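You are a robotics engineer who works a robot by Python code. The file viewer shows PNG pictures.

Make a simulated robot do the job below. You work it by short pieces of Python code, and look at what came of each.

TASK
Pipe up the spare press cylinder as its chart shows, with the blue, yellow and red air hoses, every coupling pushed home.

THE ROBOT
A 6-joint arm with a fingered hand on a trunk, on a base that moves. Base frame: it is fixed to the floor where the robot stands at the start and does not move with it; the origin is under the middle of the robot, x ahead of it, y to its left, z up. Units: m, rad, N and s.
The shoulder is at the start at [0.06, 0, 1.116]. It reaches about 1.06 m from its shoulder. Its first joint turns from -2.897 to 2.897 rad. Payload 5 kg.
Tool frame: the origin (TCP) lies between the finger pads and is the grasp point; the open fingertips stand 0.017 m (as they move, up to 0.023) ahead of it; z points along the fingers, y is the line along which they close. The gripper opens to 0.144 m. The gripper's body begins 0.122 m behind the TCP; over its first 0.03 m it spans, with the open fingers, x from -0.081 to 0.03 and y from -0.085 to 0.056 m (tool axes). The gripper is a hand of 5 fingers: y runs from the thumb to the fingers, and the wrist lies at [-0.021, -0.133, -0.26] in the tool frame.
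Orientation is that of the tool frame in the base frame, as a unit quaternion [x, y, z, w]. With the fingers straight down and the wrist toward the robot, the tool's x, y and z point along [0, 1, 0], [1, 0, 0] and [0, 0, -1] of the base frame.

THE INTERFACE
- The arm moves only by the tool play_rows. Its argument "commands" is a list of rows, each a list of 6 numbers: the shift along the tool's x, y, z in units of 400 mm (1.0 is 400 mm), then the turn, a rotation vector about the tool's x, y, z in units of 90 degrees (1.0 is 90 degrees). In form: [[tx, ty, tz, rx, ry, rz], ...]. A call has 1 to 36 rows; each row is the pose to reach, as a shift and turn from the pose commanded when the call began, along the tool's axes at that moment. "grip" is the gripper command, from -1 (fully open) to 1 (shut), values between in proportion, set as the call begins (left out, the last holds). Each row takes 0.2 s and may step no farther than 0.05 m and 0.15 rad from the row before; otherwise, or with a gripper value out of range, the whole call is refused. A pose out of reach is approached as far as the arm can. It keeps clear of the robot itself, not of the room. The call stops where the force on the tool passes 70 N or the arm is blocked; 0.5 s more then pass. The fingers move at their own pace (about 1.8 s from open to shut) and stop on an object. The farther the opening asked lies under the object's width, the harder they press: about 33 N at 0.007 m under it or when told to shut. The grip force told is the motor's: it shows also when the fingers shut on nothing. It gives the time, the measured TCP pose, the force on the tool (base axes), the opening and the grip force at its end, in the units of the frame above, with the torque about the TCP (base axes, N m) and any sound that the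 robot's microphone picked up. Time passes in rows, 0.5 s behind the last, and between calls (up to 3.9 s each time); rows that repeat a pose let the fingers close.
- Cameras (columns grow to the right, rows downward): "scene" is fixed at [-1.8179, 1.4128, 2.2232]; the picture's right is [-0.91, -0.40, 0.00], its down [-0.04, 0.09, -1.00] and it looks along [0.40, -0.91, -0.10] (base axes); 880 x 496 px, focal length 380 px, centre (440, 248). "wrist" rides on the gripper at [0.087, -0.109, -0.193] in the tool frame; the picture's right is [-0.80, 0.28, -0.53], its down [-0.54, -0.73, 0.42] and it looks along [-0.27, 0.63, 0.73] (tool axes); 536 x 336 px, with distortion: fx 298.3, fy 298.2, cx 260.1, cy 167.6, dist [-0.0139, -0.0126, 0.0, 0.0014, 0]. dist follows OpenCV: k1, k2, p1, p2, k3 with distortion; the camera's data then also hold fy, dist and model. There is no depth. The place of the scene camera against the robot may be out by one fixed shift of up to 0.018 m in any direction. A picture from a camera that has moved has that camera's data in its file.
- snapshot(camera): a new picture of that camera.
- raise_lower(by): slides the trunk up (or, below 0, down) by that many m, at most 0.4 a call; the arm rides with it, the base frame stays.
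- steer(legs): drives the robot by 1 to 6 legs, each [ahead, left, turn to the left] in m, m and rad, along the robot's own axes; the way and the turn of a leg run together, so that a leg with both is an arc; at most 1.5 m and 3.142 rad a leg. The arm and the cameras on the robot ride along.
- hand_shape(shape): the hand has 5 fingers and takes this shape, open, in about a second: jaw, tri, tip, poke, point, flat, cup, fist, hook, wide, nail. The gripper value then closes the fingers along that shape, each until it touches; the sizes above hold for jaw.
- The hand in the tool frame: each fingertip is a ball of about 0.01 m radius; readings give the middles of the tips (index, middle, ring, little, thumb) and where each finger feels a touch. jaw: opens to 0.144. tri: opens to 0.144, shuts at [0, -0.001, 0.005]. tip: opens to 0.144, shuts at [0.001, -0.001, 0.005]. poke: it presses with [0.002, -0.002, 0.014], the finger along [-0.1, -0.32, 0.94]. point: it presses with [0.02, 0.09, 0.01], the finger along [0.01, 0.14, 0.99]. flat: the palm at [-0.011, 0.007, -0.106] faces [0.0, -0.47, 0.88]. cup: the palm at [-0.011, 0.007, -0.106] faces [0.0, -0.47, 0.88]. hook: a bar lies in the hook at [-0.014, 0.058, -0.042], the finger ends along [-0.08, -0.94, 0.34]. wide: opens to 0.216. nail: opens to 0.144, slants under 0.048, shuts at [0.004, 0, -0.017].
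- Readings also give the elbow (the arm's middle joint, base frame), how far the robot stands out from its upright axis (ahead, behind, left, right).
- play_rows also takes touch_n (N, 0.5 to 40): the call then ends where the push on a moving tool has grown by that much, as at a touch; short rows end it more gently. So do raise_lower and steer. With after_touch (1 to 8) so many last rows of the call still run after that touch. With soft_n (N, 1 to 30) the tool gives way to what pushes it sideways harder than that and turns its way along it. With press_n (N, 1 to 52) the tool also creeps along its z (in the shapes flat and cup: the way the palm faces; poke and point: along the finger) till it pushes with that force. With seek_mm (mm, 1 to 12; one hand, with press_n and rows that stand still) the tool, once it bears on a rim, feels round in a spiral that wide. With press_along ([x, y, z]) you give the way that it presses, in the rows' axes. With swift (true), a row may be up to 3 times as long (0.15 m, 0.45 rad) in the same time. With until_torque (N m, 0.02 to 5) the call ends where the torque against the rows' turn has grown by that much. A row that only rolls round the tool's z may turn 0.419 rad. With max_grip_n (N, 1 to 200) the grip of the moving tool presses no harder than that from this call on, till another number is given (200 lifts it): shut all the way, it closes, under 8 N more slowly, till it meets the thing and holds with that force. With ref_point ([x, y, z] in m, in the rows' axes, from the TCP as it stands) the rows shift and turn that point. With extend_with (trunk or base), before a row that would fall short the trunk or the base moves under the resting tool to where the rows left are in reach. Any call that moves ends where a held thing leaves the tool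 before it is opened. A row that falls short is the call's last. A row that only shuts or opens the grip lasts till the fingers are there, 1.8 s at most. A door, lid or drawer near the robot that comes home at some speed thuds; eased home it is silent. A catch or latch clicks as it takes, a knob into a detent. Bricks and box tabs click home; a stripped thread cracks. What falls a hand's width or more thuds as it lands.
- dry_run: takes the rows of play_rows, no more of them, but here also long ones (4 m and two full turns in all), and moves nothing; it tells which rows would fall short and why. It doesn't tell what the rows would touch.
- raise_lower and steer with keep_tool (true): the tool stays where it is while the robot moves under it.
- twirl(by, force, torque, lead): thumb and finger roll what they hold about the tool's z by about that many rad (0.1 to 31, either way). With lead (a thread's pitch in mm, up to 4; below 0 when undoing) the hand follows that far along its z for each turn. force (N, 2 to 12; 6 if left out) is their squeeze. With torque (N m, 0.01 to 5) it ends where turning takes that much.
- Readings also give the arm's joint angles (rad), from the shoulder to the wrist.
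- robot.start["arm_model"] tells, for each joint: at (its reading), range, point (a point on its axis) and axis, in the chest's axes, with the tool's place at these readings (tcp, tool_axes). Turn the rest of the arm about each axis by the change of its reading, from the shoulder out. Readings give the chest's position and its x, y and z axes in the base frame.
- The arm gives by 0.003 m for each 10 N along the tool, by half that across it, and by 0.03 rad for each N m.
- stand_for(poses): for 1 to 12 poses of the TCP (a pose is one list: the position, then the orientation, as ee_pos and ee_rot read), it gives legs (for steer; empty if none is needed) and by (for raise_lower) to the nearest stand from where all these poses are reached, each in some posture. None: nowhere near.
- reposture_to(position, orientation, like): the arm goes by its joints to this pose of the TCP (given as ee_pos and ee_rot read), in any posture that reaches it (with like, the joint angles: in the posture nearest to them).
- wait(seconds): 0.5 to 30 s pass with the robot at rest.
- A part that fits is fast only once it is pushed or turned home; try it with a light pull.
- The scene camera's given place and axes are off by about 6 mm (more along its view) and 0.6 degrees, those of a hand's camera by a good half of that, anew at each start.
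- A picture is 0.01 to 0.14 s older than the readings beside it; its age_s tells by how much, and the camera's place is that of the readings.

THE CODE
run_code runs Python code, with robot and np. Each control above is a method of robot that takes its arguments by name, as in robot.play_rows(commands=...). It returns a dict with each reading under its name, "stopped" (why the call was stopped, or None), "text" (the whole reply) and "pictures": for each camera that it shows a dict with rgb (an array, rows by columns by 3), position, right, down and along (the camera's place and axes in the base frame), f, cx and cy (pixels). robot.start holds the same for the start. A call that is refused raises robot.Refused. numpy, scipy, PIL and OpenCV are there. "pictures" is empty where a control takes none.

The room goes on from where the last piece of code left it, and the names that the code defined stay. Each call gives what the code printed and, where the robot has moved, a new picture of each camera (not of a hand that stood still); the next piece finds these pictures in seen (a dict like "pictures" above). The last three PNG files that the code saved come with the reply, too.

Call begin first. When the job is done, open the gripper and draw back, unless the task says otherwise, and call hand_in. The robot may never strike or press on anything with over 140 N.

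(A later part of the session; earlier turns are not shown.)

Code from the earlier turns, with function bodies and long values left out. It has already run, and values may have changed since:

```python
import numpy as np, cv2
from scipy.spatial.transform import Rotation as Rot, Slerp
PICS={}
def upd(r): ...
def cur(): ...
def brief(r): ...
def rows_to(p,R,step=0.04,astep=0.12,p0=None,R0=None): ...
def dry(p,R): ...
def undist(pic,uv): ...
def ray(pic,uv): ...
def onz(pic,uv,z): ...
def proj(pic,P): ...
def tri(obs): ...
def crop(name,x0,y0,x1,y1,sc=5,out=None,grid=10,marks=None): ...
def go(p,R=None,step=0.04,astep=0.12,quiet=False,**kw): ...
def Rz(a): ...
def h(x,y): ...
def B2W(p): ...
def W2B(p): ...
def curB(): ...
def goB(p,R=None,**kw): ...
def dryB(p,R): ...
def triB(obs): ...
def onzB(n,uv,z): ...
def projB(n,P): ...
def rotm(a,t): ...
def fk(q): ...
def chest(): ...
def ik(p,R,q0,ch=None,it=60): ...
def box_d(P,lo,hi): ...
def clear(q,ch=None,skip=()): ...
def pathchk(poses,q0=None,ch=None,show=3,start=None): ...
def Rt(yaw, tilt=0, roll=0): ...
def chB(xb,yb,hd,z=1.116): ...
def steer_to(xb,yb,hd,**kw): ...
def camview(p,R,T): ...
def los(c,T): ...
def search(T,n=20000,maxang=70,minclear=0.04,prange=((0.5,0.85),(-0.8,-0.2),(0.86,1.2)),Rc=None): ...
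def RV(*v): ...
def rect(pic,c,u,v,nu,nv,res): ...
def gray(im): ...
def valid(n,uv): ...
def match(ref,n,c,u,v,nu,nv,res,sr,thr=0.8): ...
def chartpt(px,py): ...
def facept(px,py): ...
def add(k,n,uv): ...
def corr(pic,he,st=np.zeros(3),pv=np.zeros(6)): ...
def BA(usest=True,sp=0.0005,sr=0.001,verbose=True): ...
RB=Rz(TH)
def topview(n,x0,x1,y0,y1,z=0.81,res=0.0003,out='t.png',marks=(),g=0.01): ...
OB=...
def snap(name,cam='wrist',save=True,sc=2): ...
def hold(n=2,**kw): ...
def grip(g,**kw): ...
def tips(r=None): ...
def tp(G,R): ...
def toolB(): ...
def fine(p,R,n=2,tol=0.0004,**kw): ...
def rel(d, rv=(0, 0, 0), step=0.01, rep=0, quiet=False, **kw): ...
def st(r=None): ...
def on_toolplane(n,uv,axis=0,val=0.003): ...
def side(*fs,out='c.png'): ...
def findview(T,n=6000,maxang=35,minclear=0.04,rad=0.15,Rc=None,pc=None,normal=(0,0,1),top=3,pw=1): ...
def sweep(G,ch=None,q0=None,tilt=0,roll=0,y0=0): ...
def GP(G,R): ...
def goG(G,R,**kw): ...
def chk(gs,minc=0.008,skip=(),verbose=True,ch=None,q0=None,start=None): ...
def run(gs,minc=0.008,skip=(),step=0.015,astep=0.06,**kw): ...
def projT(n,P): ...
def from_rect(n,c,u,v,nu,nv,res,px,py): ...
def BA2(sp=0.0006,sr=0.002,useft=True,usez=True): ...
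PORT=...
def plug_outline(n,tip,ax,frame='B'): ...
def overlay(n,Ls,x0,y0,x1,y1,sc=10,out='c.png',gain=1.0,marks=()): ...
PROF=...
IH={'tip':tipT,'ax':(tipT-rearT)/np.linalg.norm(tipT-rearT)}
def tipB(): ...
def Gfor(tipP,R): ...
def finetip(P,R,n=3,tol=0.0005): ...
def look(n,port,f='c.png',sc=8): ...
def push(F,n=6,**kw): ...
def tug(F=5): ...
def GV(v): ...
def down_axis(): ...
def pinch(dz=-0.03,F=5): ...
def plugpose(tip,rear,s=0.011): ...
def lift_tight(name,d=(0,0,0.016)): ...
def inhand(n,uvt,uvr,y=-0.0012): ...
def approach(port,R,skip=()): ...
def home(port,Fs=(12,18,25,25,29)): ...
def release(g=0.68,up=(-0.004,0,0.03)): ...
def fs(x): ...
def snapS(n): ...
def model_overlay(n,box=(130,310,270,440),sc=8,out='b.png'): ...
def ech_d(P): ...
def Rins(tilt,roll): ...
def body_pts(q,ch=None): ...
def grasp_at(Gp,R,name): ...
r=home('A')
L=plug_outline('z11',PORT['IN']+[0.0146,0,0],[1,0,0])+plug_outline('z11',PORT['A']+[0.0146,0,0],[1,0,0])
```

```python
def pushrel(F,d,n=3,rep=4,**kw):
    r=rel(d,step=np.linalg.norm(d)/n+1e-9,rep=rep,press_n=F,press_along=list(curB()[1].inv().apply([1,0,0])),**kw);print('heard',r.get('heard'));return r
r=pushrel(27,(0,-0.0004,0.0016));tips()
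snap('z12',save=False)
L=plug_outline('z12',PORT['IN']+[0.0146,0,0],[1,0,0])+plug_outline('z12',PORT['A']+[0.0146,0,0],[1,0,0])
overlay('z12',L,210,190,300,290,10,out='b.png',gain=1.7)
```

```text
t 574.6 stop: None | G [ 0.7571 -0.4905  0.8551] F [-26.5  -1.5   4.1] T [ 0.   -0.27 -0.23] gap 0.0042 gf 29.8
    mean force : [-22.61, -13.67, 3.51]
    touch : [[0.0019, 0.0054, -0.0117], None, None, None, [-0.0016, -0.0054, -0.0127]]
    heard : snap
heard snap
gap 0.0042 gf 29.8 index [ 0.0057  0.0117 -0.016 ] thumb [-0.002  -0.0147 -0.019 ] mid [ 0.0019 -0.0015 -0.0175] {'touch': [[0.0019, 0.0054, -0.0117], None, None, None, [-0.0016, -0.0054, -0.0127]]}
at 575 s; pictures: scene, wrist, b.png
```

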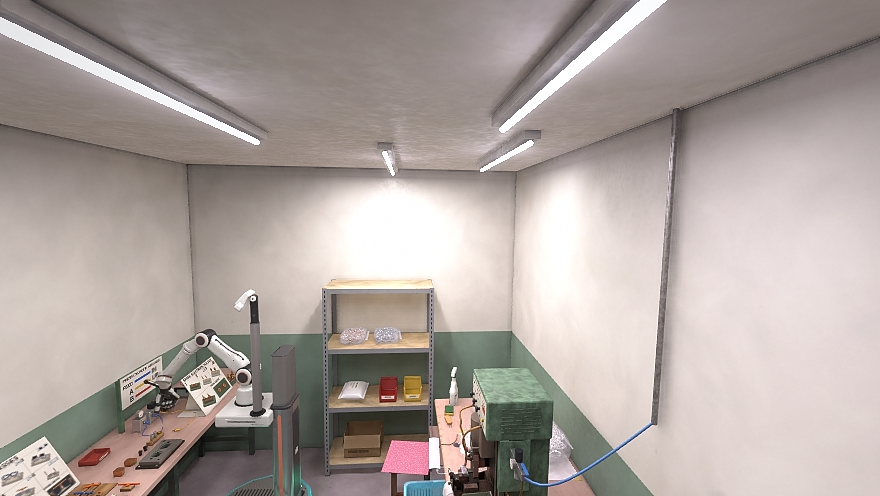

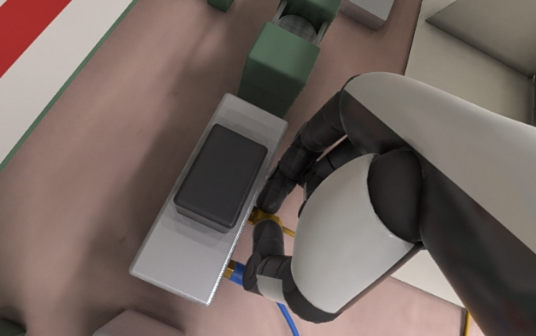

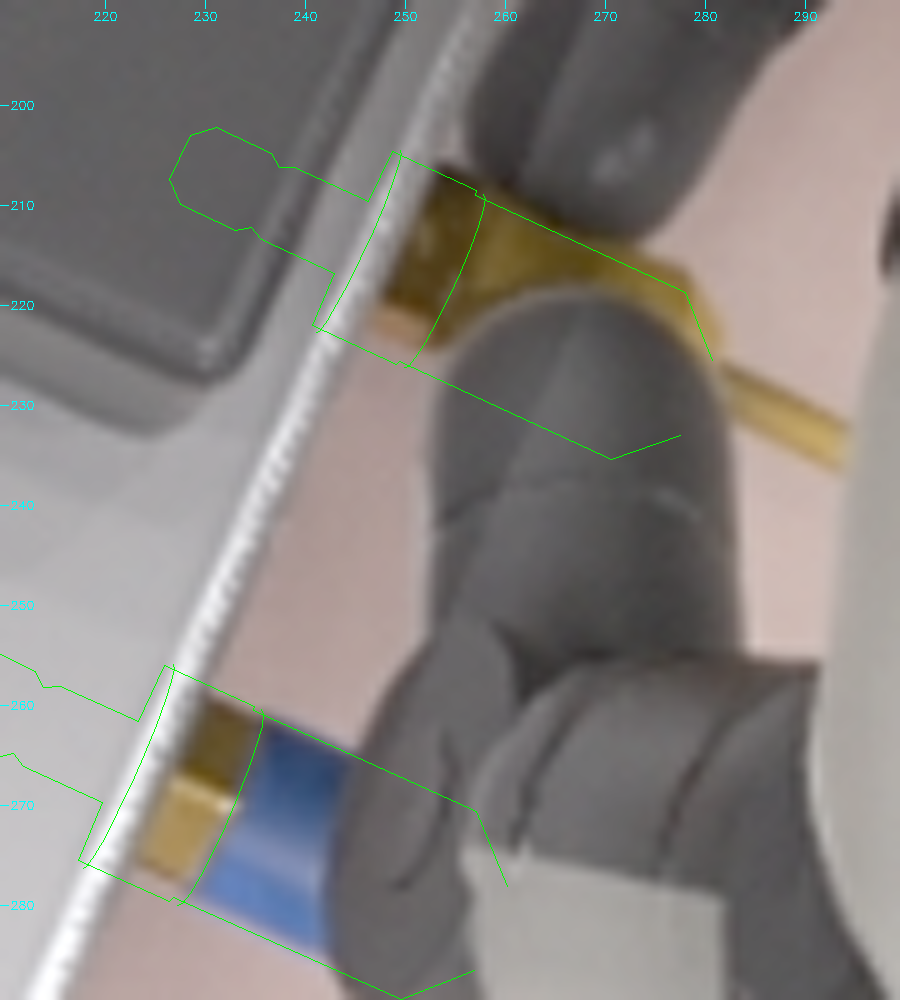

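```python
tug(5)
release(g=0.8,up=(-0.004,0,0.03))
OB['pA']=([0.735,-0.495,0.842],[0.772,-0.480,0.858])
r=run([(np.array([0.725,-0.46,0.93]),Rt(0,12,12)),(np.array([0.68,-0.40,0.96]),Rt(0,10,0))],step=0.012,minc=0.006,touch_n=5)
snap('z13')
```

```text
Fx -19.2 G [ 0.757  -0.4904  0.8552] None None
Fx -10.3 G [ 0.7559 -0.4901  0.8561] None None
Fx -4.7 G [ 0.7553 -0.4901  0.8563] None None
Fx 0.4 G [ 0.7546 -0.4901  0.8553] None None
Fx 1.3 G [ 0.7544 -0.49    0.8554] None None
Fx 4.0 G [ 0.7545 -0.4901  0.8562] None None
Fx 6.1 G [ 0.754  -0.4894  0.8564] None None
gap 0.0156 gf 0.0 index [ 0.004   0.0189 -0.0164] thumb [ 0.0022 -0.0192 -0.018 ] mid [ 0.0031 -0.0001 -0.0172] {}
t 584.2 stop: None | G [ 0.7485 -0.4892  0.8852] F [-0.2  0.3 -0.2] T [ 0.02 -0.01  0.01] gap 0.0151 gf 0.2
ok  [ 0.725 -0.46   0.93 ] err 0.0000 dq 0.06 q4min 1.70 q6min 0.69 [ 0.05  0.59  0.    1.75 -0.9   0.81  1.88] [(0.017, 'valve', 'h2'), (0.022, 'sol', 'h2'), (0.026, 'echart', 'h13')]
ok  [ 0.68 -0.4   0.96] err 0.0000 dq 0.07 q4min 1.78 q6min 0.85 [-0.16  0.5   0.    1.88 -1.18  1.07  2.08] [(0.029, 'echart', 'h11'), (0.05, 'sol', 'h2'), (0.056, 'gauge', 'h6')]
t 586.9 stop: None | G [ 0.7252 -0.4583  0.9307] F [-0.3  0.3  0.8] T [ 0.02 -0.    0.02] gap 0.0151 gf 0.0
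t 590.4 stop: None | G [ 0.6813 -0.4021  0.9584] F [0.  0.  0.4] T [-0.01  0.   -0.02] gap 0.0151 gf 0.1
at 590 s; pictures: scene, wrist, z13.png
```

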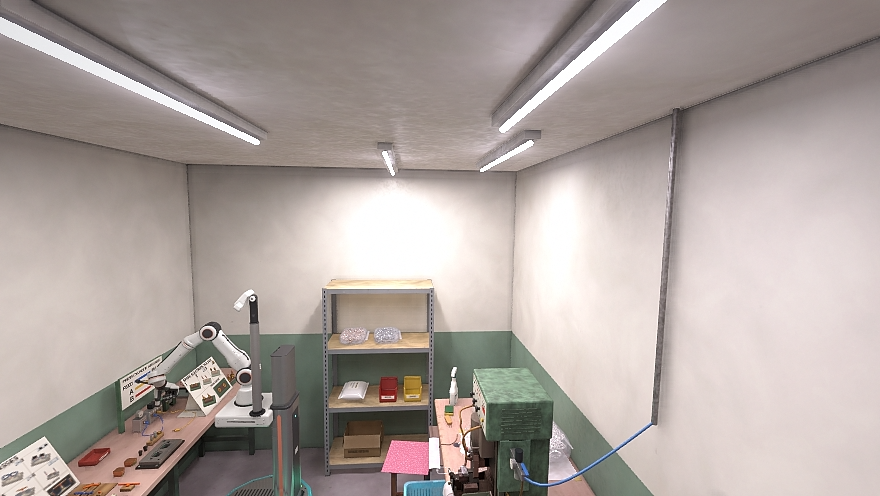

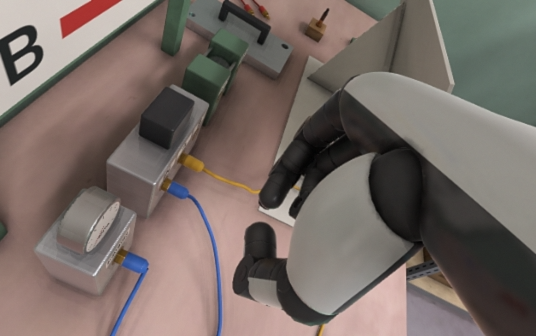

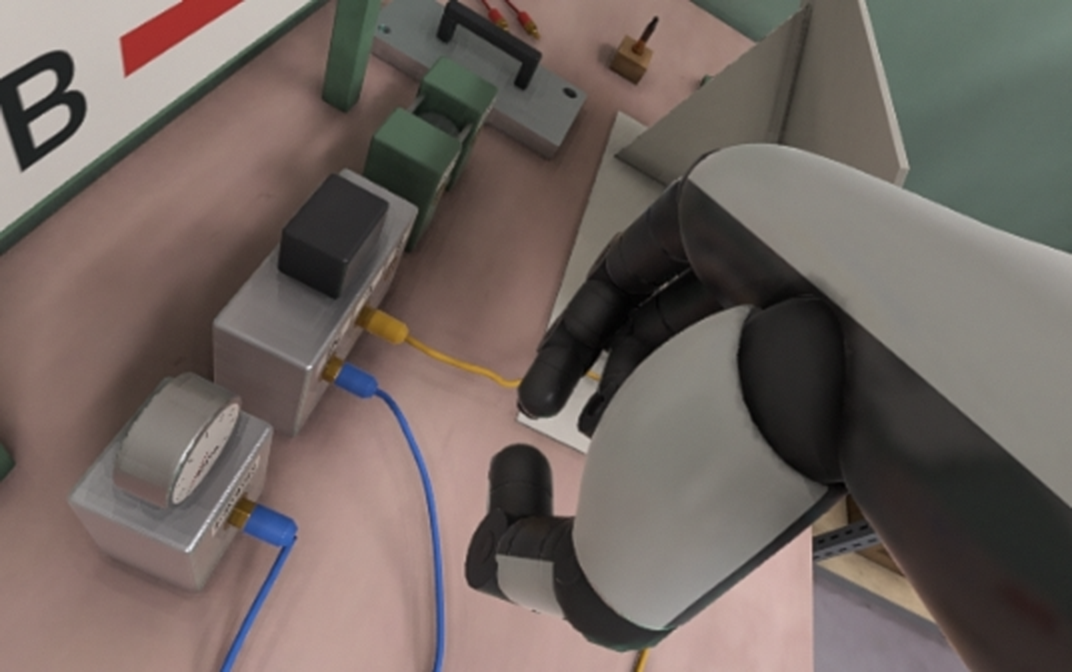

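```python
R=Rt(18,10)
r=grip(0.68)
r=run([(np.array([0.60,-0.35,0.94]),Rt(10,10)),(np.array([0.525,-0.345,0.865]),R)],step=0.015)
snap('z14')
topview('z14',0.50,0.60,-0.39,-0.29,z=0.807,res=0.00015,out='t.png')
```

```text
ok  [ 0.6  -0.35  0.94] err 0.0000 dq 0.06 q4min 1.93 q6min 0.91 [-0.27  0.35  0.    2.19 -1.28  0.91  2.28] [(0.062, 'echart', 'h4'), (0.098, 'bush', 'h1'), (0.1, 'gauge', 'h1')]
ok  [ 0.525 -0.345  0.865] err 0.0000 dq 0.08 q4min 2.23 q6min 0.75 [-0.31  0.41  0.    2.44 -1.65  0.75  2.76] [(0.054, 'bench', 'h1'), (0.075, 'jig', 'h6'), (0.08, 'bush', 'h1')]
t 592.9 stop: None | G [ 0.6002 -0.3478  0.9418] F [ 0.1  0.3 -1.2] T [-0.02  0.   -0.01] gap 0.0206 gf 0.1
t 594.9 stop: None | G [ 0.524  -0.3453  0.8647] F [ 0.3 -0.1 -0.2] T [-0.    0.01  0.  ] gap 0.0206 gf 0.0
at 595 s; pictures: scene, wrist, z14.png, t.png
```

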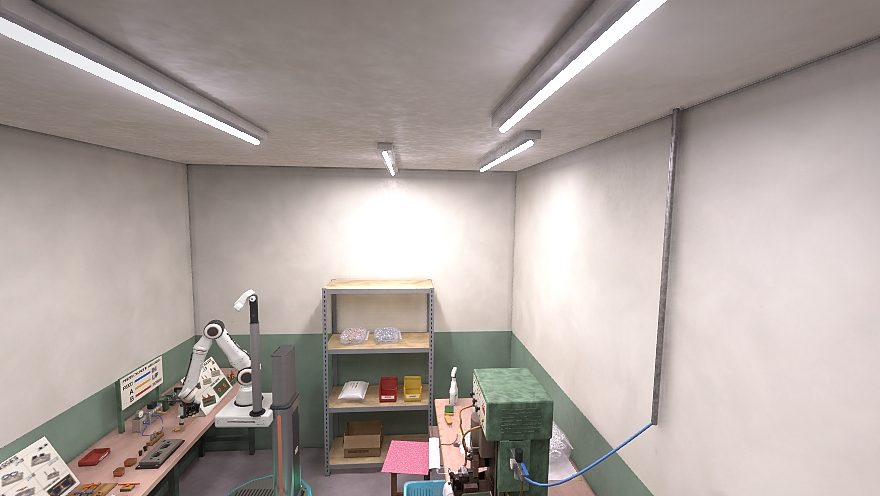

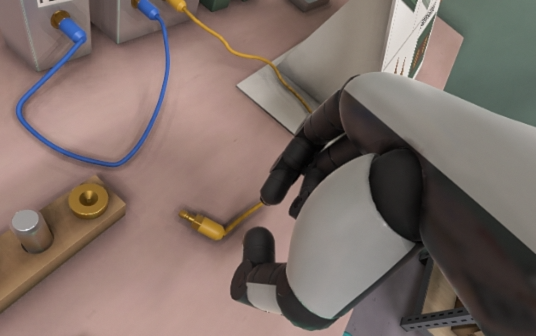

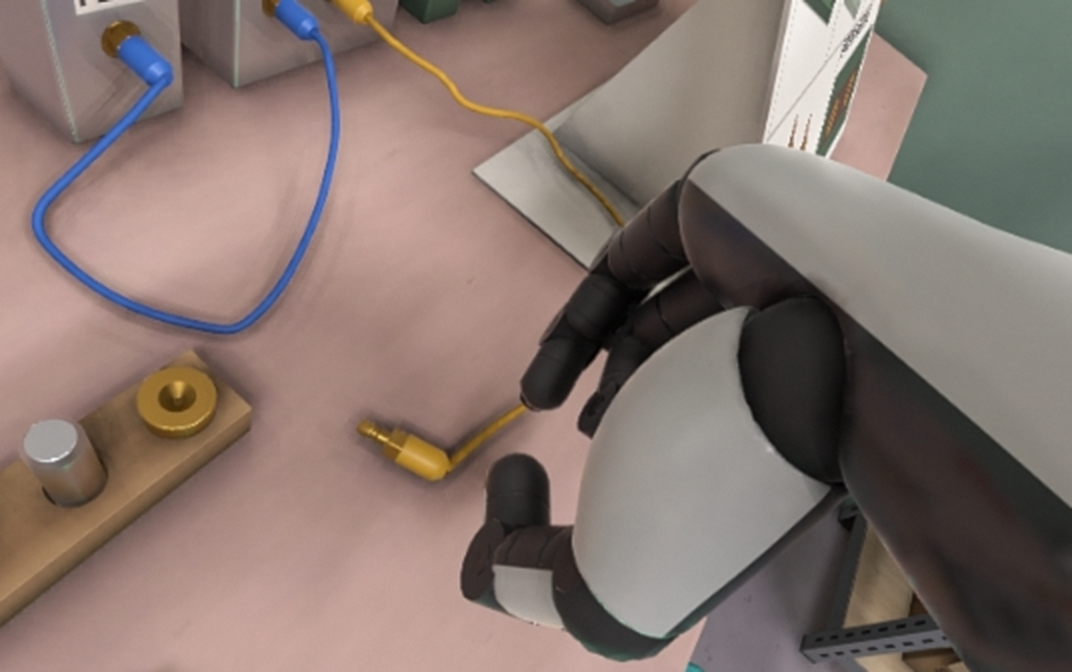

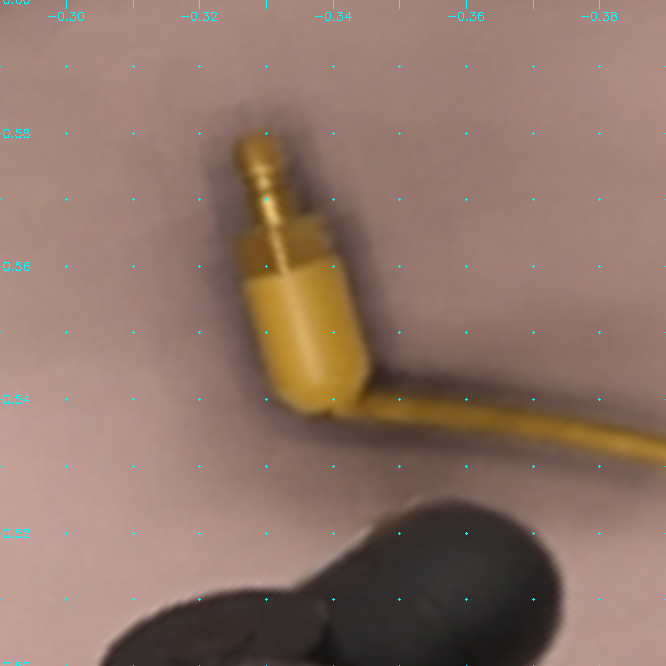

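```python
def table(port,tilts,rolls,q0,dxs=(-0.008,-0.003,0.019),yaw=0,ch=None,skip=()):
    for tilt in tilts:
        a=np.radians(tilt);tip=np.array([0.0037+0.033*np.cos(a),-0.001,-0.011+0.033*np.sin(a)])
        for roll in rolls:
            R=Rt(yaw,tilt,roll);out=[]
            for dx in dxs:
                p=PORT[port]+[dx,0,0]-R.apply(tip);q,e=ik(B2W(p),RB*R,q0,ch);out.append(' '.join('%d:%s/%s'%(d*1000,k,n) for d,k,n in clear(q,ch,skip)[:2]))
            print(tilt,roll,'|',' | '.join(out),'e%.3f'%e,q.round(2))
table('UP',(6,8,10,12,15),(0,10,20,30),np.array([0.5,0.8,0,1.5,-0.7,0.6,1.6]))
```

```text
6 0 | 14:echart/wrist2 28:cyl/h2 | 19:echart/wrist2 23:cyl/h2 | 1:cyl/h2 22:pchart/h17 e0.000 [ 0.32  0.98  0.    1.33 -1.15  0.85  1.71]
6 10 | 18:echart/wrist2 28:cyl/h2 | 23:cyl/h2 23:echart/wrist2 | 1:cyl/h2 22:pchart/h17 e0.000 [ 0.38  0.99  0.    1.25 -0.83  0.83  1.41]
6 20 | 19:echart/wrist2 28:cyl/h2 | 23:cyl/h2 24:echart/wrist2 | 1:cyl/h2 22:pchart/h17 e0.000 [ 0.45  1.03  0.    1.14 -0.56  0.91  1.1 ]
6 30 | 16:plate/h3 20:echart/wrist2 | 16:plate/h3 23:cyl/h2 | 1:cyl/h2 16:plate/h3 e0.000 [ 0.51  1.1   0.    0.99 -0.37  1.07  0.84]
8 0 | 6:echart/wrist2 28:cyl/h2 | 11:echart/wrist2 23:cyl/h2 | 2:cyl/h2 29:pchart/h17 e0.000 [ 0.32  0.96  0.    1.36 -1.17  0.8   1.78]
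8 10 | 10:echart/wrist2 29:cyl/h2 | 15:echart/wrist2 24:cyl/h2 | 2:cyl/h2 29:pchart/h17 e0.000 [ 0.39  0.97  0.    1.29 -0.84  0.78  1.46]
8 20 | 12:echart/wrist2 28:plate/h3 | 17:echart/wrist2 24:cyl/h2 | 2:cyl/h2 28:plate/h3 e0.000 [ 0.45  1.01  0.    1.19 -0.54  0.85  1.14]
8 30 | 12:echart/wrist2 16:plate/h3 | 16:plate/h3 17:echart/wrist2 | 2:cyl/h2 16:plate/h3 e0.000 [ 0.51  1.08  0.    1.05 -0.33  1.01  0.87]
10 0 | -2:echart/wrist2 29:cyl/h2 | 3:echart/wrist 24:cyl/h2 | 2:cyl/h2 22:echart/fore e0.000 [ 0.33  0.94  0.    1.4  -1.2   0.75  1.85]
10 10 | 3:echart/wrist2 29:cyl/h2 | 8:echart/wrist2 24:cyl/h2 | 2:cyl/h2 29:echart/wrist2 e0.000 [ 0.39  0.95  0.    1.33 -0.84  0.72  1.52]
10 20 | 4:echart/wrist2 28:plate/h3 | 9:echart/wrist2 24:cyl/h2 | 2:cyl/h2 28:plate/h3 e0.000 [ 0.46  0.99  0.    1.23 -0.52  0.79  1.18]
10 30 | 5:echart/wrist2 16:plate/h3 | 10:echart/wrist2 16:plate/h3 | 2:cyl/h2 16:plate/h3 e0.000 [ 0.52  1.05  0.    1.09 -0.3   0.94  0.89]
12 0 | -10:echart/wrist 29:cyl/h2 | -5:echart/wrist 24:cyl/h2 | 2:cyl/h2 14:echart/wrist e0.000 [ 0.33  0.93  0.    1.43 -1.24  0.71  1.93]
12 10 | -4:echart/wrist2 30:cyl/h2 | 0:echart/wrist2 25:cyl/h2 | 3:cyl/h2 21:echart/wrist2 e0.000 [ 0.4   0.94  0.    1.37 -0.85  0.67  1.58]
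12 20 | -3:echart/wrist2 28:plate/h3 | 2:echart/wrist2 25:cyl/h2 | 3:cyl/h2 24:echart/wrist2 e0.000 [ 0.46  0.97  0.    1.27 -0.5   0.73  1.21]
12 30 | -3:echart/wrist2 16:plate/h3 | 2:echart/wrist2 16:plate/h3 | 3:cyl/h2 16:plate/h3 e0.000 [ 0.52  1.03  0.    1.14 -0.26  0.89  0.92]
15 0 | -22:echart/wrist 30:cyl/h2 | -18:echart/wrist 25:cyl/h2 | 1:echart/wrist 3:cyl/h2 e0.000 [ 0.34  0.91  0.    1.48 -1.31  0.65  2.06]
15 10 | -16:echart/wrist2 30:cyl/h2 | -11:echart/wrist2 25:cyl/h2 | 3:cyl/h2 9:echart/wrist2 e0.000 [ 0.4   0.92  0.    1.42 -0.88  0.59  1.68]
15 20 | -14:echart/wrist2 28:plate/h3 | -9:echart/wrist2 25:cyl/h2 | 4:cyl/h2 13:echart/wrist2 e0.000 [ 0.47  0.95  0.    1.32 -0.48  0.65  1.27]
15 30 | -14:echart/wrist2 16:plate/h3 | -9:echart/wrist2 16:plate/h3 | 3:cyl/h2 13:echart/wrist2 e0.000 [ 0.53  1.    0.    1.2  -0.21  0.8   0.94]
at 595 s; pictures: none, as the robot has not moved
```

```python
Gp,yaw=plugpose((0.5795,-0.3283),(0.5383,-0.3387),s=0.009);print(Gp,yaw)
R=Rt(yaw,6)
IH['tip']=np.array([0.0367,-0.0012,-0.006]);IH['ax']=np.array([np.cos(0.15),0,np.sin(0.15)])
grasp_at(Gp,R,'z15')
```

```text
[ 0.547  -0.3365  0.    ] 14.167055522631221
ok  [ 0.547 -0.337  0.835] err 0.0000 dq 0.09 q4min 2.28 q6min 0.77 [-0.33  0.56  0.    2.28 -1.48  0.8   2.61] [(0.024, 'bench', 'h1'), (0.053, 'jig', 'h6'), (0.055, 'wood', 'h1')]
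t 596.0 stop: None | G [ 0.5463 -0.3375  0.8346] F [0.3 0.3 0.3] T [-0.03  0.01 -0.01] gap 0.0206 gf 0.1
fine err mm [ 1.1 -1.3 -0.3] deg [-0.1  -0.14 -0.13]
t 598.7 stop: stopped in row 5: the force on the tool changed by as much as was asked; the commanded pose now lies on the row's line, as far along as the tool got | G [ 0.5482 -0.3366  0.811 ] F [0.7 1.  0.8] T [-0.03 -0.04 -0.05] gap 0.0211 gf 0.0
    touch : [[0.0087, 0.0164, -0.0053], None, None, None, None]
    stopped in row 5 : the force on the tool changed by as much as was asked; the commanded pose now lies on the row's line, as far along as the tool got
gap 0.0211 gf 0.0 index [ 0.0041  0.0215 -0.0161] thumb [ 0.0021 -0.0221 -0.0176] mid [ 0.0031 -0.0003 -0.0169] {'touch': [[0.0087, 0.0164, -0.0053], None, None, None, None]}
G [ 0.548  -0.3381  0.8126] err mm [-1.   1.6  0. ]
t 599.3 stop: None | G [ 0.5481 -0.3347  0.8121] F [-0.4  0.5  0.5] T [-0.02  0.    0.01] gap 0.0226 gf 0.1
t 602.5 stop: None | G [ 0.5473 -0.3369  0.8106] F [0.6 0.9 3.2] T [-0.03  0.01  0.  ] gap 0.0088 gf 5.4
    mean force : [0.13, -0.2, 2.86]
    touch : [[0.0035, 0.0065, -0.0125], None, None, None, [0.0033, -0.0078, -0.0136]]
gap 0.0088 gf 5.4 index [ 0.0052  0.0129 -0.0161] thumb [ 0.0033 -0.0158 -0.0176] mid [ 0.0043 -0.0015 -0.0169] {'touch': [[0.0035, 0.0065, -0.0125], None, None, None, [0.0033, -0.0078, -0.0136]]}
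t 603.8 stop: None | G [ 0.5482 -0.3361  0.825 ] F [ 0.5  0.1 -0.8] T [-0.02  0.    0.  ] gap 0.0087 gf 5.4
    touch : [[0.004, 0.006, -0.0143], None, None, None, [0.0028, -0.0071, -0.0148]]
t 605.8 stop: None | G [ 0.5479 -0.3364  0.8253] F [-0.3 -0.2 -0.5] T [ 0.03 -0.01 -0.01] gap 0.0057 gf 29.5
    mean force : [-0.05, 0.07, -0.14]
    touch : [[0.0059, 0.0058, -0.0152], None, None, None, [0.0038, -0.007, -0.0147]]
gap 0.0057 gf 29.5 index [ 0.0058  0.0121 -0.0156] thumb [ 0.0035 -0.0145 -0.0176] mid [ 0.0046 -0.0012 -0.0166] {'touch': [[0.0059, 0.0058, -0.0152], None, None, None, [0.0038, -0.007, -0.0147]]}
at 606 s; pictures: scene, wrist, c.png
```

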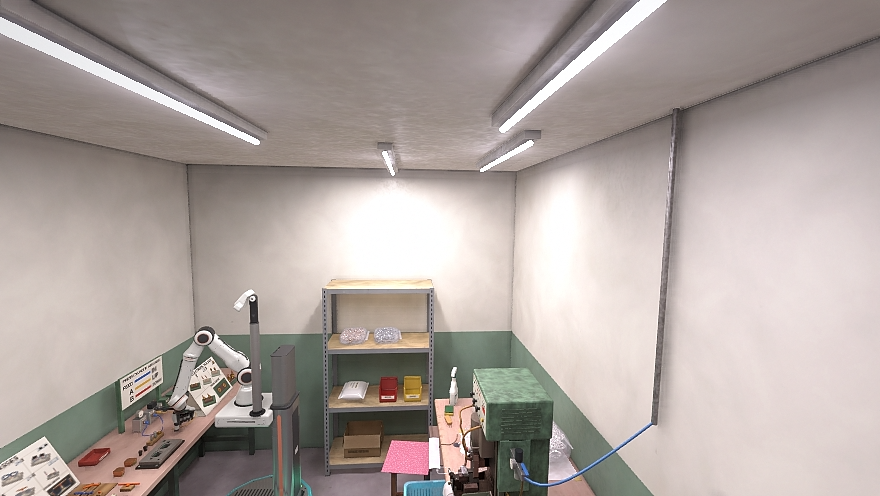

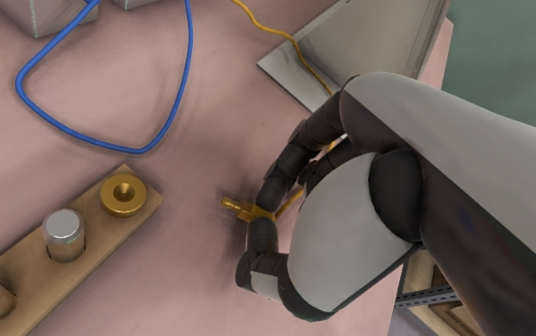

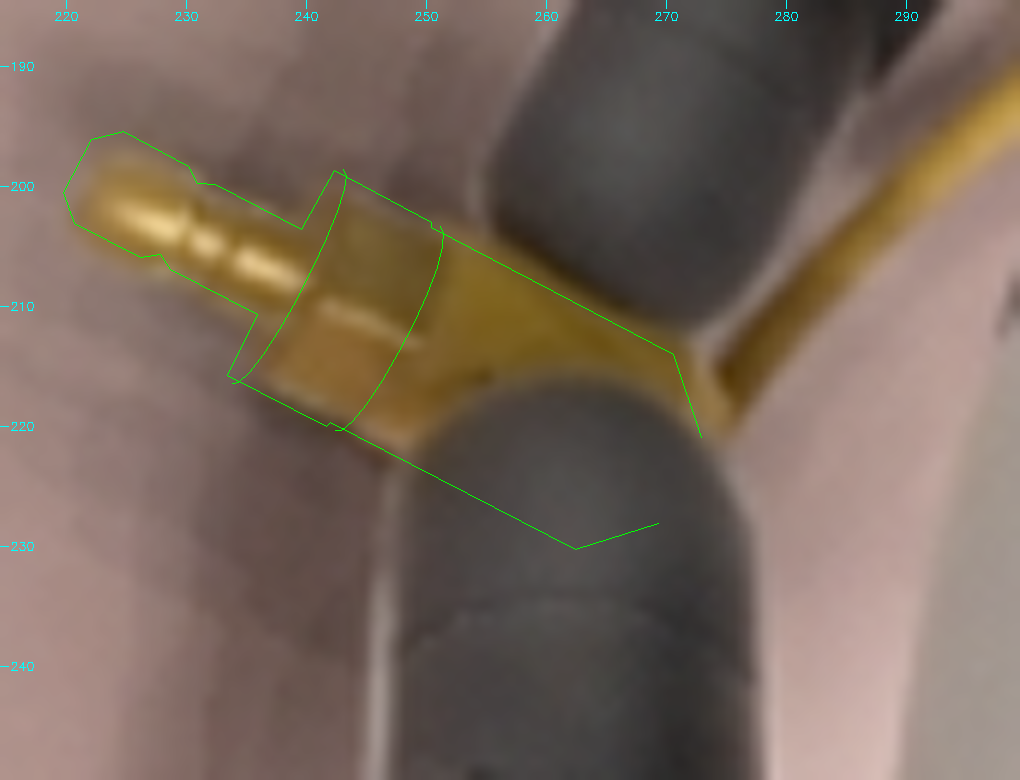

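```python
overlay('z15_d',[],212,188,284,236,12,out='a.png',gain=1.8)
overlay('z15',[],212,188,284,236,12,out='b.png',gain=1.8)
side('a.png','b.png')
print(PROF)
print(PICS['z15_d']['tool'][0],PICS['z15']['tool'][0])
```

```text
[(0, 0.0018), (0.0015, 0.0031), (0.006, 0.0031), (0.007, 0.0024), (0.008, 0.0029), (0.014, 0.0029), (0.0141, 0.007), (0.021, 0.007), (0.0211, 0.0067), (0.0385, 0.0067), (0.0425, 0.003)]
[ 0.5474 -0.3363  0.7939] [ 0.5472 -0.3368  0.8084]
at 606 s; pictures: c.png
```

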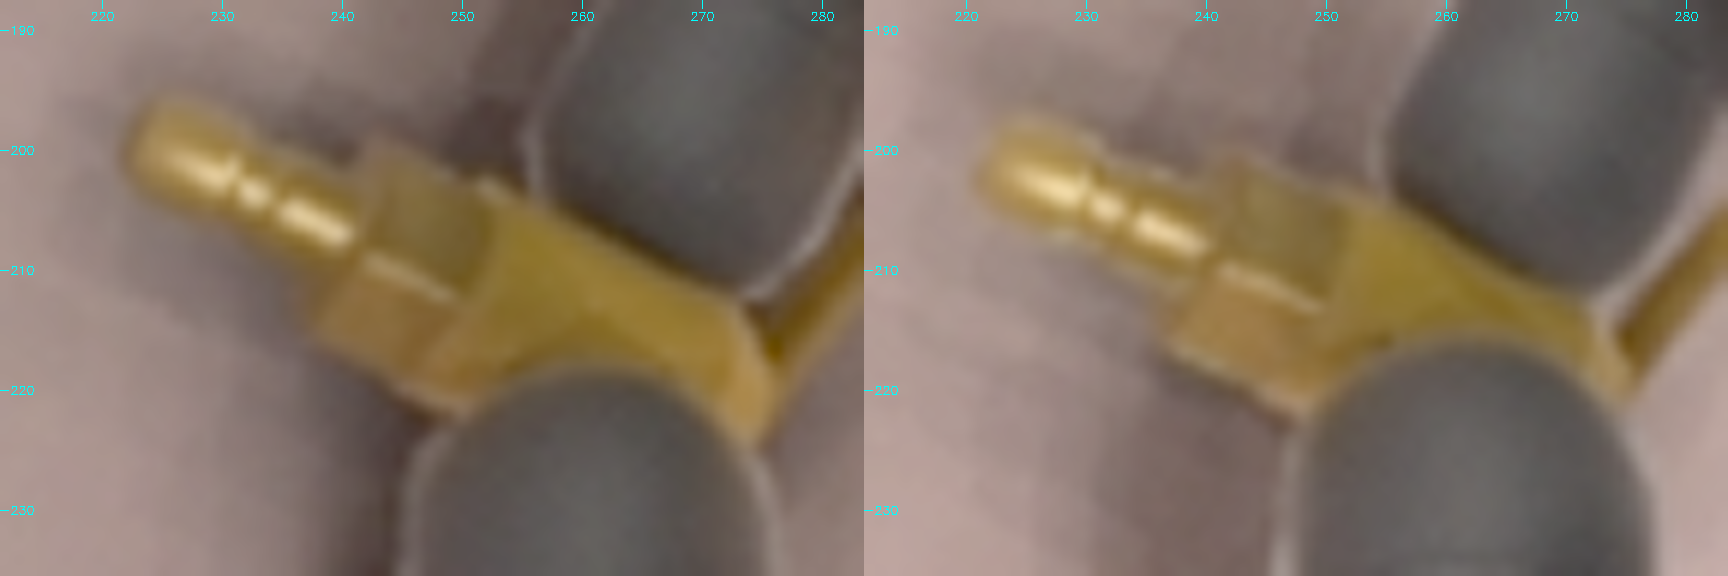

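```python
def levelpose(n,uvt,uvr,z=0.8068):
    p,R=PICS[n]['tool'];t=R.inv().apply(onzB(n,uvt,z)-p);r_=R.inv().apply(onzB(n,uvr,z)-p);a=(t-r_)/np.linalg.norm(t-r_)
    print('tip',t,'rear',r_,'len %.4f'%np.linalg.norm(t-r_),'pitch %.1f yaw %.1f'%(np.degrees(np.arcsin(a[2])),np.degrees(np.arctan2(a[1],a[0]))));return t,a
t,a=levelpose('z15_d',(222.3,199),(274.5,223.5))
overlay('z15_d',plug_outline('z15_d',t,a,'T'),212,188,284,236,12,out='a.png',gain=1.8)
for yt in (-0.0012,-0.0025,-0.0035,-0.0045):
    yr=-0.0012+( -0.0012-yt)*9/33.5
    t=on_toolplane('z15',(221.3,200.6),1,yt);r_=on_toolplane('z15',(274,222.7),1,yr);a=(t-r_)/np.linalg.norm(t-r_)
    print(t,r_,'len %.4f'%np.linalg.norm(t-r_),'pitch %.1f yaw %.1f'%(np.degrees(np.arcsin(a[2])),np.degrees(np.arctan2(a[1],a[0]))))
overlay('z15',plug_outline('z15',t,a,'T'),212,188,284,236,12,out='b.png',gain=1.8)
side('a.png','b.png')
```

```text
tip [ 0.0364 -0.0031 -0.0093] rear [-0.0071  0.0002 -0.0137] len 0.0438 pitch 5.8 yaw -4.4
[ 0.0351 -0.0012 -0.0035] [-0.005  -0.0012 -0.0166] len 0.0421 pitch 18.0 yaw 0.0
[ 0.0356 -0.0025 -0.0057] [-0.0053 -0.0009 -0.016 ] len 0.0422 pitch 14.1 yaw -2.3
[ 0.0361 -0.0035 -0.0074] [-0.0055 -0.0006 -0.0156] len 0.0425 pitch 11.1 yaw -4.0
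[ 0.0365 -0.0045 -0.0091] [-0.0057 -0.0003 -0.0152] len 0.0429 pitch 8.2 yaw -5.7
at 606 s; pictures: c.png
```

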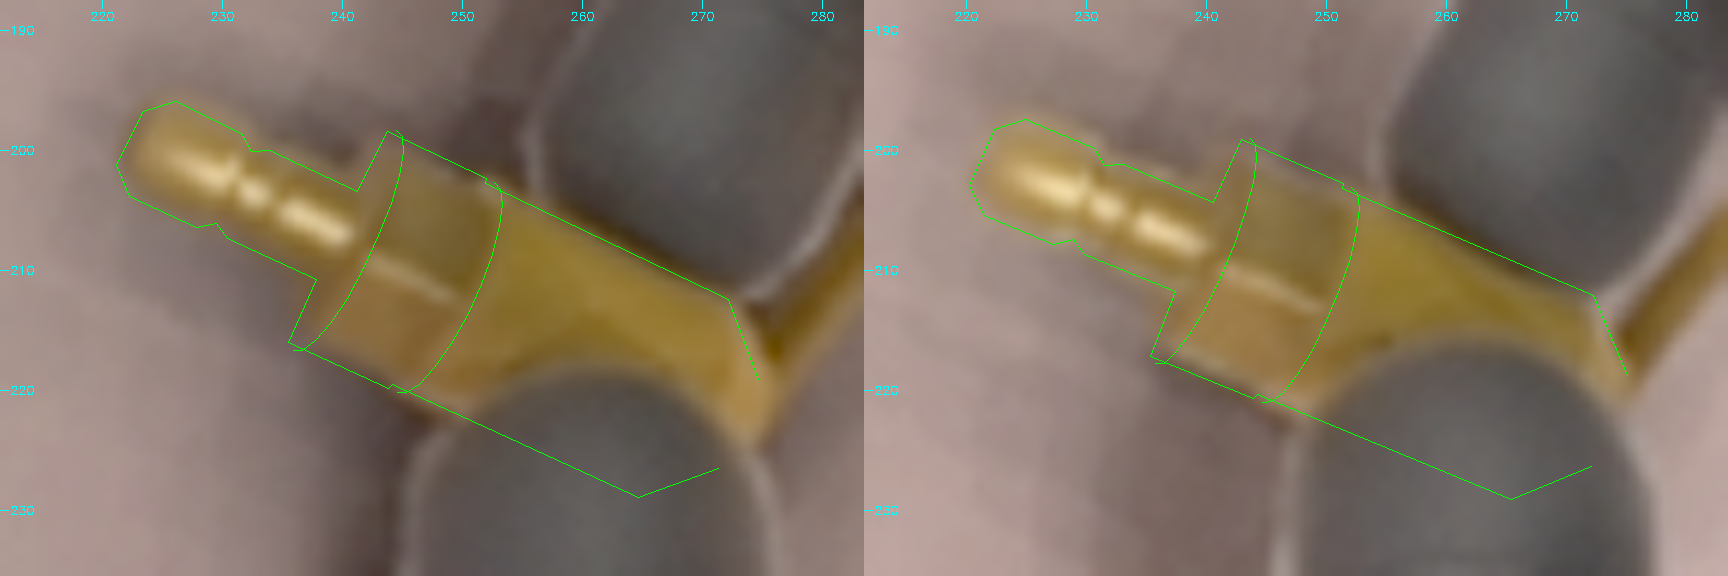

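```python
def setIH(n,uvt,yaw,pitch,y0=-0.0012):
    yt=y0+0.0325*np.sin(np.radians(yaw));t=on_toolplane(n,uvt,1,yt)
    IH['tip']=t;IH['ax']=np.array([np.cos(np.radians(pitch))*np.cos(np.radians(yaw)),np.cos(np.radians(pitch))*np.sin(np.radians(yaw)),np.sin(np.radians(pitch))])
    print('tip',t,'at pinch',t-IH['ax']*(t[0]-0.0045)/IH['ax'][0])
def Ral(roll,dtilt=0,dyaw=0):
    a=IH['ax'];v=np.cross(a,[1,0,0]);m=Rot.from_rotvec(v/np.linalg.norm(v)*np.arccos(a[0]))
    return Rz(dyaw)*Rt(0,0,roll)*Rot.from_euler('y',dtilt,degrees=True)*m
setIH('z15',(221.3,200.6),-5.7,8.2)
def table2(port,rolls,q0,dxs=(-0.012,-0.005,0.019),dt=0,ch=None,skip=()):
    for roll in rolls:
        R=Ral(roll,dt);out=[]
        for dx in dxs:
            p=PORT[port]+[dx,0,0]-R.apply(IH['tip']);q,e=ik(B2W(p),RB*R,q0,ch);out.append(' '.join('%d:%s/%s'%(d*1000,k,n) for d,k,n in clear(q,ch,skip)[:3]))
        print(roll,'|',' | '.join(out),'e%.3f'%e,q.round(2))
print(Ral(20).apply(IH['ax']))
table2('UP',(0,10,20),np.array([0.5,0.8,0,1.5,-0.7,0.6,1.6]))
RU=Ral(15)
path=[(np.array([0.56,-0.35,0.90]),Rt(8,6)),(np.array([0.66,-0.40,0.95]),Rt(0,6)),(np.array([0.725,-0.45,0.93]),Rt(-4,6,5)),(np.array([0.73,-0.55,0.91]),Rt(-5,6,10)),(np.array([0.73,-0.64,0.885]),Rt(-5,6,12)),(Gfor(PORT['UP']+[-0.010,0,0.006],RU),RU),(Gfor(PORT['UP']+[-0.007,0,0],RU),RU)]
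chk(path)
```

```text
tip [ 0.0365 -0.0044 -0.009 ] at pinch [ 0.0045 -0.0012 -0.0136]
[ 1.  0. -0.]
0 | 13:echart/wrist2 31:cyl/h6 43:bench/h1 | 20:echart/wrist2 24:cyl/h6 42:pchart/h17 | 0:cyl/h6 18:pchart/h17 36:echart/fore e0.000 [ 0.31  0.99  0.    1.31 -1.15  0.89  1.8 ]
10 | 16:echart/wrist2 31:cyl/h6 38:plate/h3 | 23:echart/wrist2 24:cyl/h6 38:plate/h3 | 0:cyl/h6 18:pchart/h17 38:plate/h3 e0.000 [ 0.38  1.    0.    1.24 -0.85  0.87  1.51]
20 | 17:echart/wrist2 26:plate/h3 31:cyl/h6 | 24:cyl/h6 24:echart/wrist2 26:plate/h3 | 0:cyl/h6 18:pchart/h17 24:postR/h16 e0.000 [ 0.44  1.03  0.    1.13 -0.58  0.95  1.21]
ok  [ 0.56 -0.35  0.9 ] err 0.0000 dq 0.06 q4min 2.24 q6min 0.81 [-0.29  0.41  0.    2.24 -1.27  0.92  2.34] [(0.029, 'bench', 'h1'), (0.054, 'wood', 'h1'), (0.056, 'jig', 'h6')]
ok  [ 0.66 -0.4   0.95] err 0.0000 dq 0.05 q4min 1.89 q6min 0.93 [-0.16  0.51  0.    1.89 -1.15  1.1   2.02] [(0.056, 'echart', 'h4'), (0.08, 'bush', 'h1'), (0.088, 'studs', 'h6')]
ok  [ 0.725 -0.45   0.93 ] err 0.0000 dq 0.06 q4min 1.63 q6min 1.08 [-0.03  0.67  0.    1.63 -1.02  1.08  1.86] [(0.041, 'gauge', 'h6'), (0.043, 'sol', 'h2'), (0.044, 'echart', 'h11')]
ok  [ 0.73 -0.55  0.91] err 0.0000 dq 0.04 q4min 1.55 q6min 0.94 [ 0.18  0.74  0.    1.55 -0.9   0.94  1.69] [(0.017, 'echart', 'h13'), (0.034, 'cyl', 'h2'), (0.034, 'sol', 'h5')]
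ok  [ 0.73  -0.64   0.885] err 0.0000 dq 0.03 q4min 1.43 q6min 0.87 [ 0.33  0.84  0.    1.43 -0.82  0.87  1.52] [(0.022, 'echart', 'h13'), (0.029, 'cyl', 'h1'), (0.032, 'valve', 'h1')]
ok  [ 0.727 -0.689  0.859] err 0.0000 dq 0.05 q4min 1.33 q6min 0.83 [ 0.43  0.93  0.    1.33 -0.71  0.83  1.4 ] [(0.02, 'echart', 'wrist2'), (0.028, 'cyl', 'h6'), (0.037, 'plate', 'h3')]
ok  [ 0.73  -0.689  0.853] err 0.0000 dq 0.01 q4min 1.31 q6min 0.83 [ 0.42  0.95  0.    1.31 -0.72  0.83  1.4 ] [(0.021, 'echart', 'wrist2'), (0.026, 'cyl', 'h6'), (0.032, 'plate', 'h3')]
at 606 s; pictures: none, as the robot has not moved
```

```python
path=[(np.array([0.56,-0.35,0.90]),Rt(8,6)),(np.array([0.66,-0.39,1.03]),Rt(0,6)),(np.array([0.73,-0.45,1.06]),Rt(-4,6,0)),(np.array([0.732,-0.55,1.04]),Rt(-4,6,5))]
r=run(path,step=0.012,touch_n=4)
snap('z16'); snapS('z16s'); crop('z16s',120,340,240,460,8,out='b.png')
```

```text
ok  [ 0.56 -0.35  0.9 ] err 0.0000 dq 0.06 q4min 2.24 q6min 0.81 [-0.29  0.41  0.    2.24 -1.27  0.92  2.34] [(0.029, 'bench', 'h1'), (0.054, 'wood', 'h1'), (0.056, 'jig', 'h6')]
ok  [ 0.66 -0.39  1.03] err 0.0000 dq 0.06 q4min 1.85 q6min 0.94 [-0.18  0.37  0.    1.85 -1.11  1.25  1.84] [(0.05, 'echart', 'h4'), (0.085, 'bush', 'h1'), (0.093, 'studs', 'h6')]
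ok  [ 0.73 -0.45  1.06] err 0.0000 dq 0.06 q4min 1.55 q6min 1.27 [-0.06  0.52  0.    1.55 -1.11  1.36  1.65] [(0.04, 'echart', 'h10'), (0.076, 'pchart', 'h16'), (0.081, 'postL', 'h16')]
ok  [ 0.732 -0.55   1.04 ] err 0.0000 dq 0.03 q4min 1.51 q6min 1.19 [ 0.14  0.56  0.    1.51 -0.98  1.19  1.52] [(0.026, 'echart', 'h10'), (0.067, 'pchart', 'h16'), (0.08, 'postL', 'h16')]
t 609.3 stop: None | G [ 0.5586 -0.3489  0.8986] F [ 1.  -0.1 -0.6] T [-0.02  0.05  0.02] gap 0.0057 gf 30.0
    touch : [[0.0062, 0.0064, -0.0143], None, None, None, [0.0036, -0.0068, -0.0155]]
t 616.6 stop: None | G [ 0.6597 -0.3915  1.0321] F [-0.  -0.1 -0.7] T [ 0.04 -0.   -0.02] gap 0.0057 gf 29.5
    touch : [[0.0057, 0.0065, -0.0143], None, None, None, [0.0034, -0.0067, -0.0152]]
t 620.9 stop: None | G [ 0.7305 -0.4487  1.0581] F [-0.7 -0.7  0.7] T [-0.01  0.02  0.02] gap 0.0057 gf 30.4
    touch : [[0.0052, 0.0058, -0.0154], None, None, None, [0.0048, -0.0073, -0.015]]
t 625.4 stop: None | G [ 0.7324 -0.5503  1.0397] F [-0.1 -0.   0.1] T [-0.01 -0.02  0.01] gap 0.0057 gf 30.5
    touch : [[0.005, 0.0057, -0.0147], None, None, None, [0.0052, -0.007, -0.0148]]
at 625 s; pictures: scene, wrist, z16.png, b.png
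```

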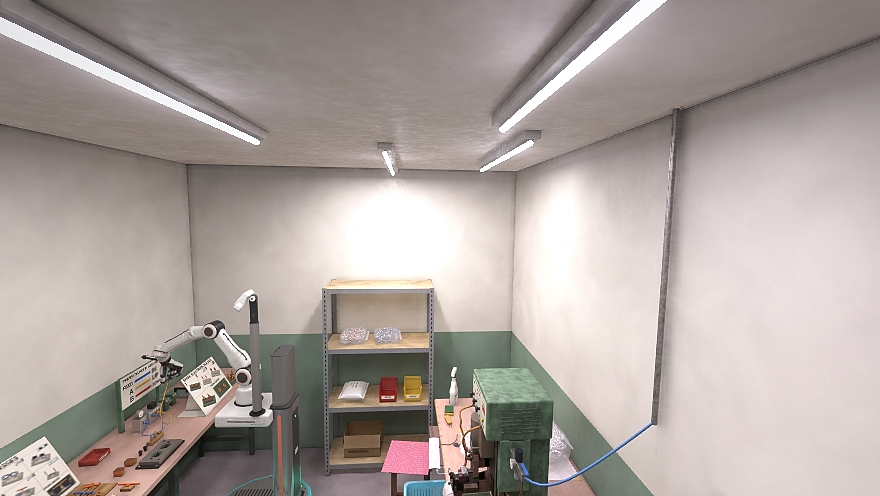

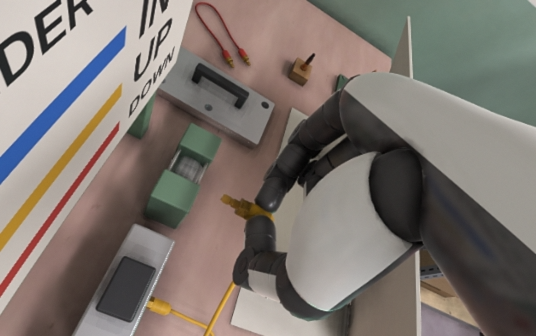

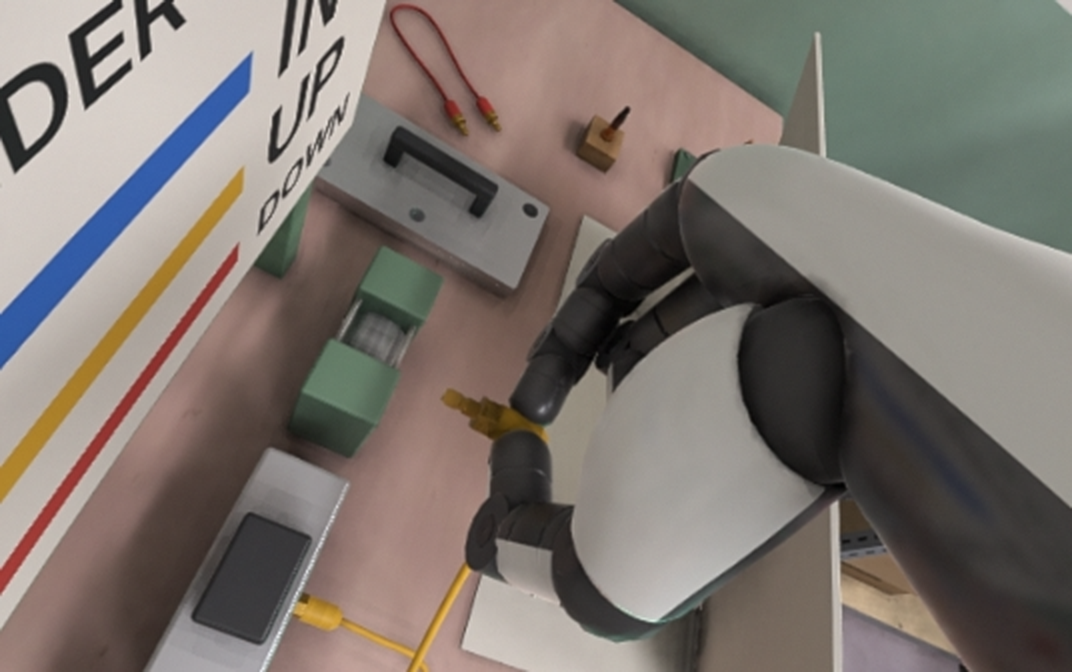

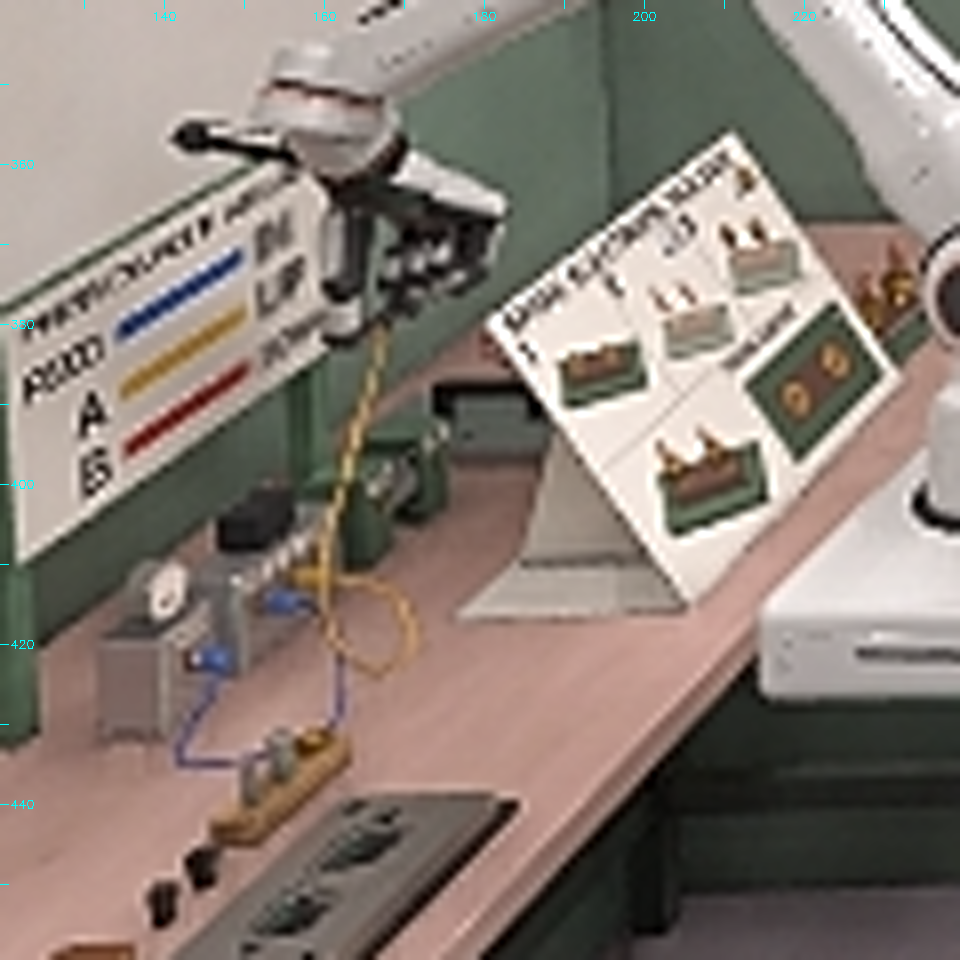

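```python
path=[(np.array([0.725,-0.45,1.06]),Rt(0,6)),(np.array([0.62,-0.37,1.07]),Rt(5,6)),(np.array([0.54,-0.38,1.15]),Rt(10,6)),(np.array([0.55,-0.43,1.215]),Rt(10,6))]
r=run(path,step=0.012,touch_n=4)
snap('z17'); snapS('z17s'); crop('z17s',120,340,240,460,8,out='b.png')
```

```text
ok  [ 0.725 -0.45   1.06 ] err 0.0000 dq 0.03 q4min 1.54 q6min 1.20 [-0.06  0.48  0.    1.61 -1.11  1.3   1.63] [(0.028, 'echart', 'h10'), (0.07, 'pchart', 'h16'), (0.087, 'postL', 'h16')]
ok  [ 0.62 -0.37  1.07] err 0.0000 dq 0.05 q4min 1.66 q6min 1.27 [-0.23  0.19  0.    1.99 -1.11  1.27  1.77] [(0.04, 'echart', 'h10'), (0.096, 'pchart', 'h16'), (0.101, 'postL', 'h16')]
ok  [ 0.54 -0.38  1.15] err 0.0000 dq 0.05 q4min 2.02 q6min 1.28 [-0.23 -0.15  0.    2.16 -1.11  1.37  1.55] [(0.065, 'echart', 'h3'), (0.206, 'gauge', 'h0'), (0.21, 'pchart', 'h16')]
ok  [ 0.55  -0.43   1.215] err 0.0000 dq 0.05 q4min 2.04 q6min 1.38 [-0.1  -0.19  0.    2.04 -1.09  1.42  1.31] [(0.127, 'echart', 'h2'), (0.294, 'pchart', 'h3'), (0.309, 'gauge', 'h0')]
t 629.9 stop: None | G [ 0.7257 -0.4513  1.0626] F [0.1 0.2 0.3] T [0.02 0.06 0.  ] gap 0.0058 gf 30.1
    touch : [[0.0051, 0.0061, -0.0143], None, None, None, [0.0047, -0.0067, -0.0153]]
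t 635.7 stop: None | G [ 0.6183 -0.3699  1.0694] F [-0.1 -0.3 -1.1] T [-0.02 -0.04  0.02] gap 0.0058 gf 29.4
    touch : [[0.0044, 0.0057, -0.0148], None, None, None, [0.0047, -0.0077, -0.015]]
t 640.8 stop: None | G [ 0.5408 -0.3803  1.1496] F [-0.4  0.1  0.1] T [0.   0.   0.01] gap 0.0058 gf 30.4
    touch : [[0.0048, 0.006, -0.0147], None, None, None, [0.0045, -0.0069, -0.0146]]
t 645.1 stop: None | G [ 0.5513 -0.4278  1.2152] F [1.2 0.8 0.1] T [ 0.    0.   -0.01] gap 0.0056 gf 30.2
    touch : [[0.005, 0.0067, -0.0141], None, None, None, [0.0051, -0.0073, -0.0145]]
at 645 s; pictures: scene, wrist, z17.png, b.png
```

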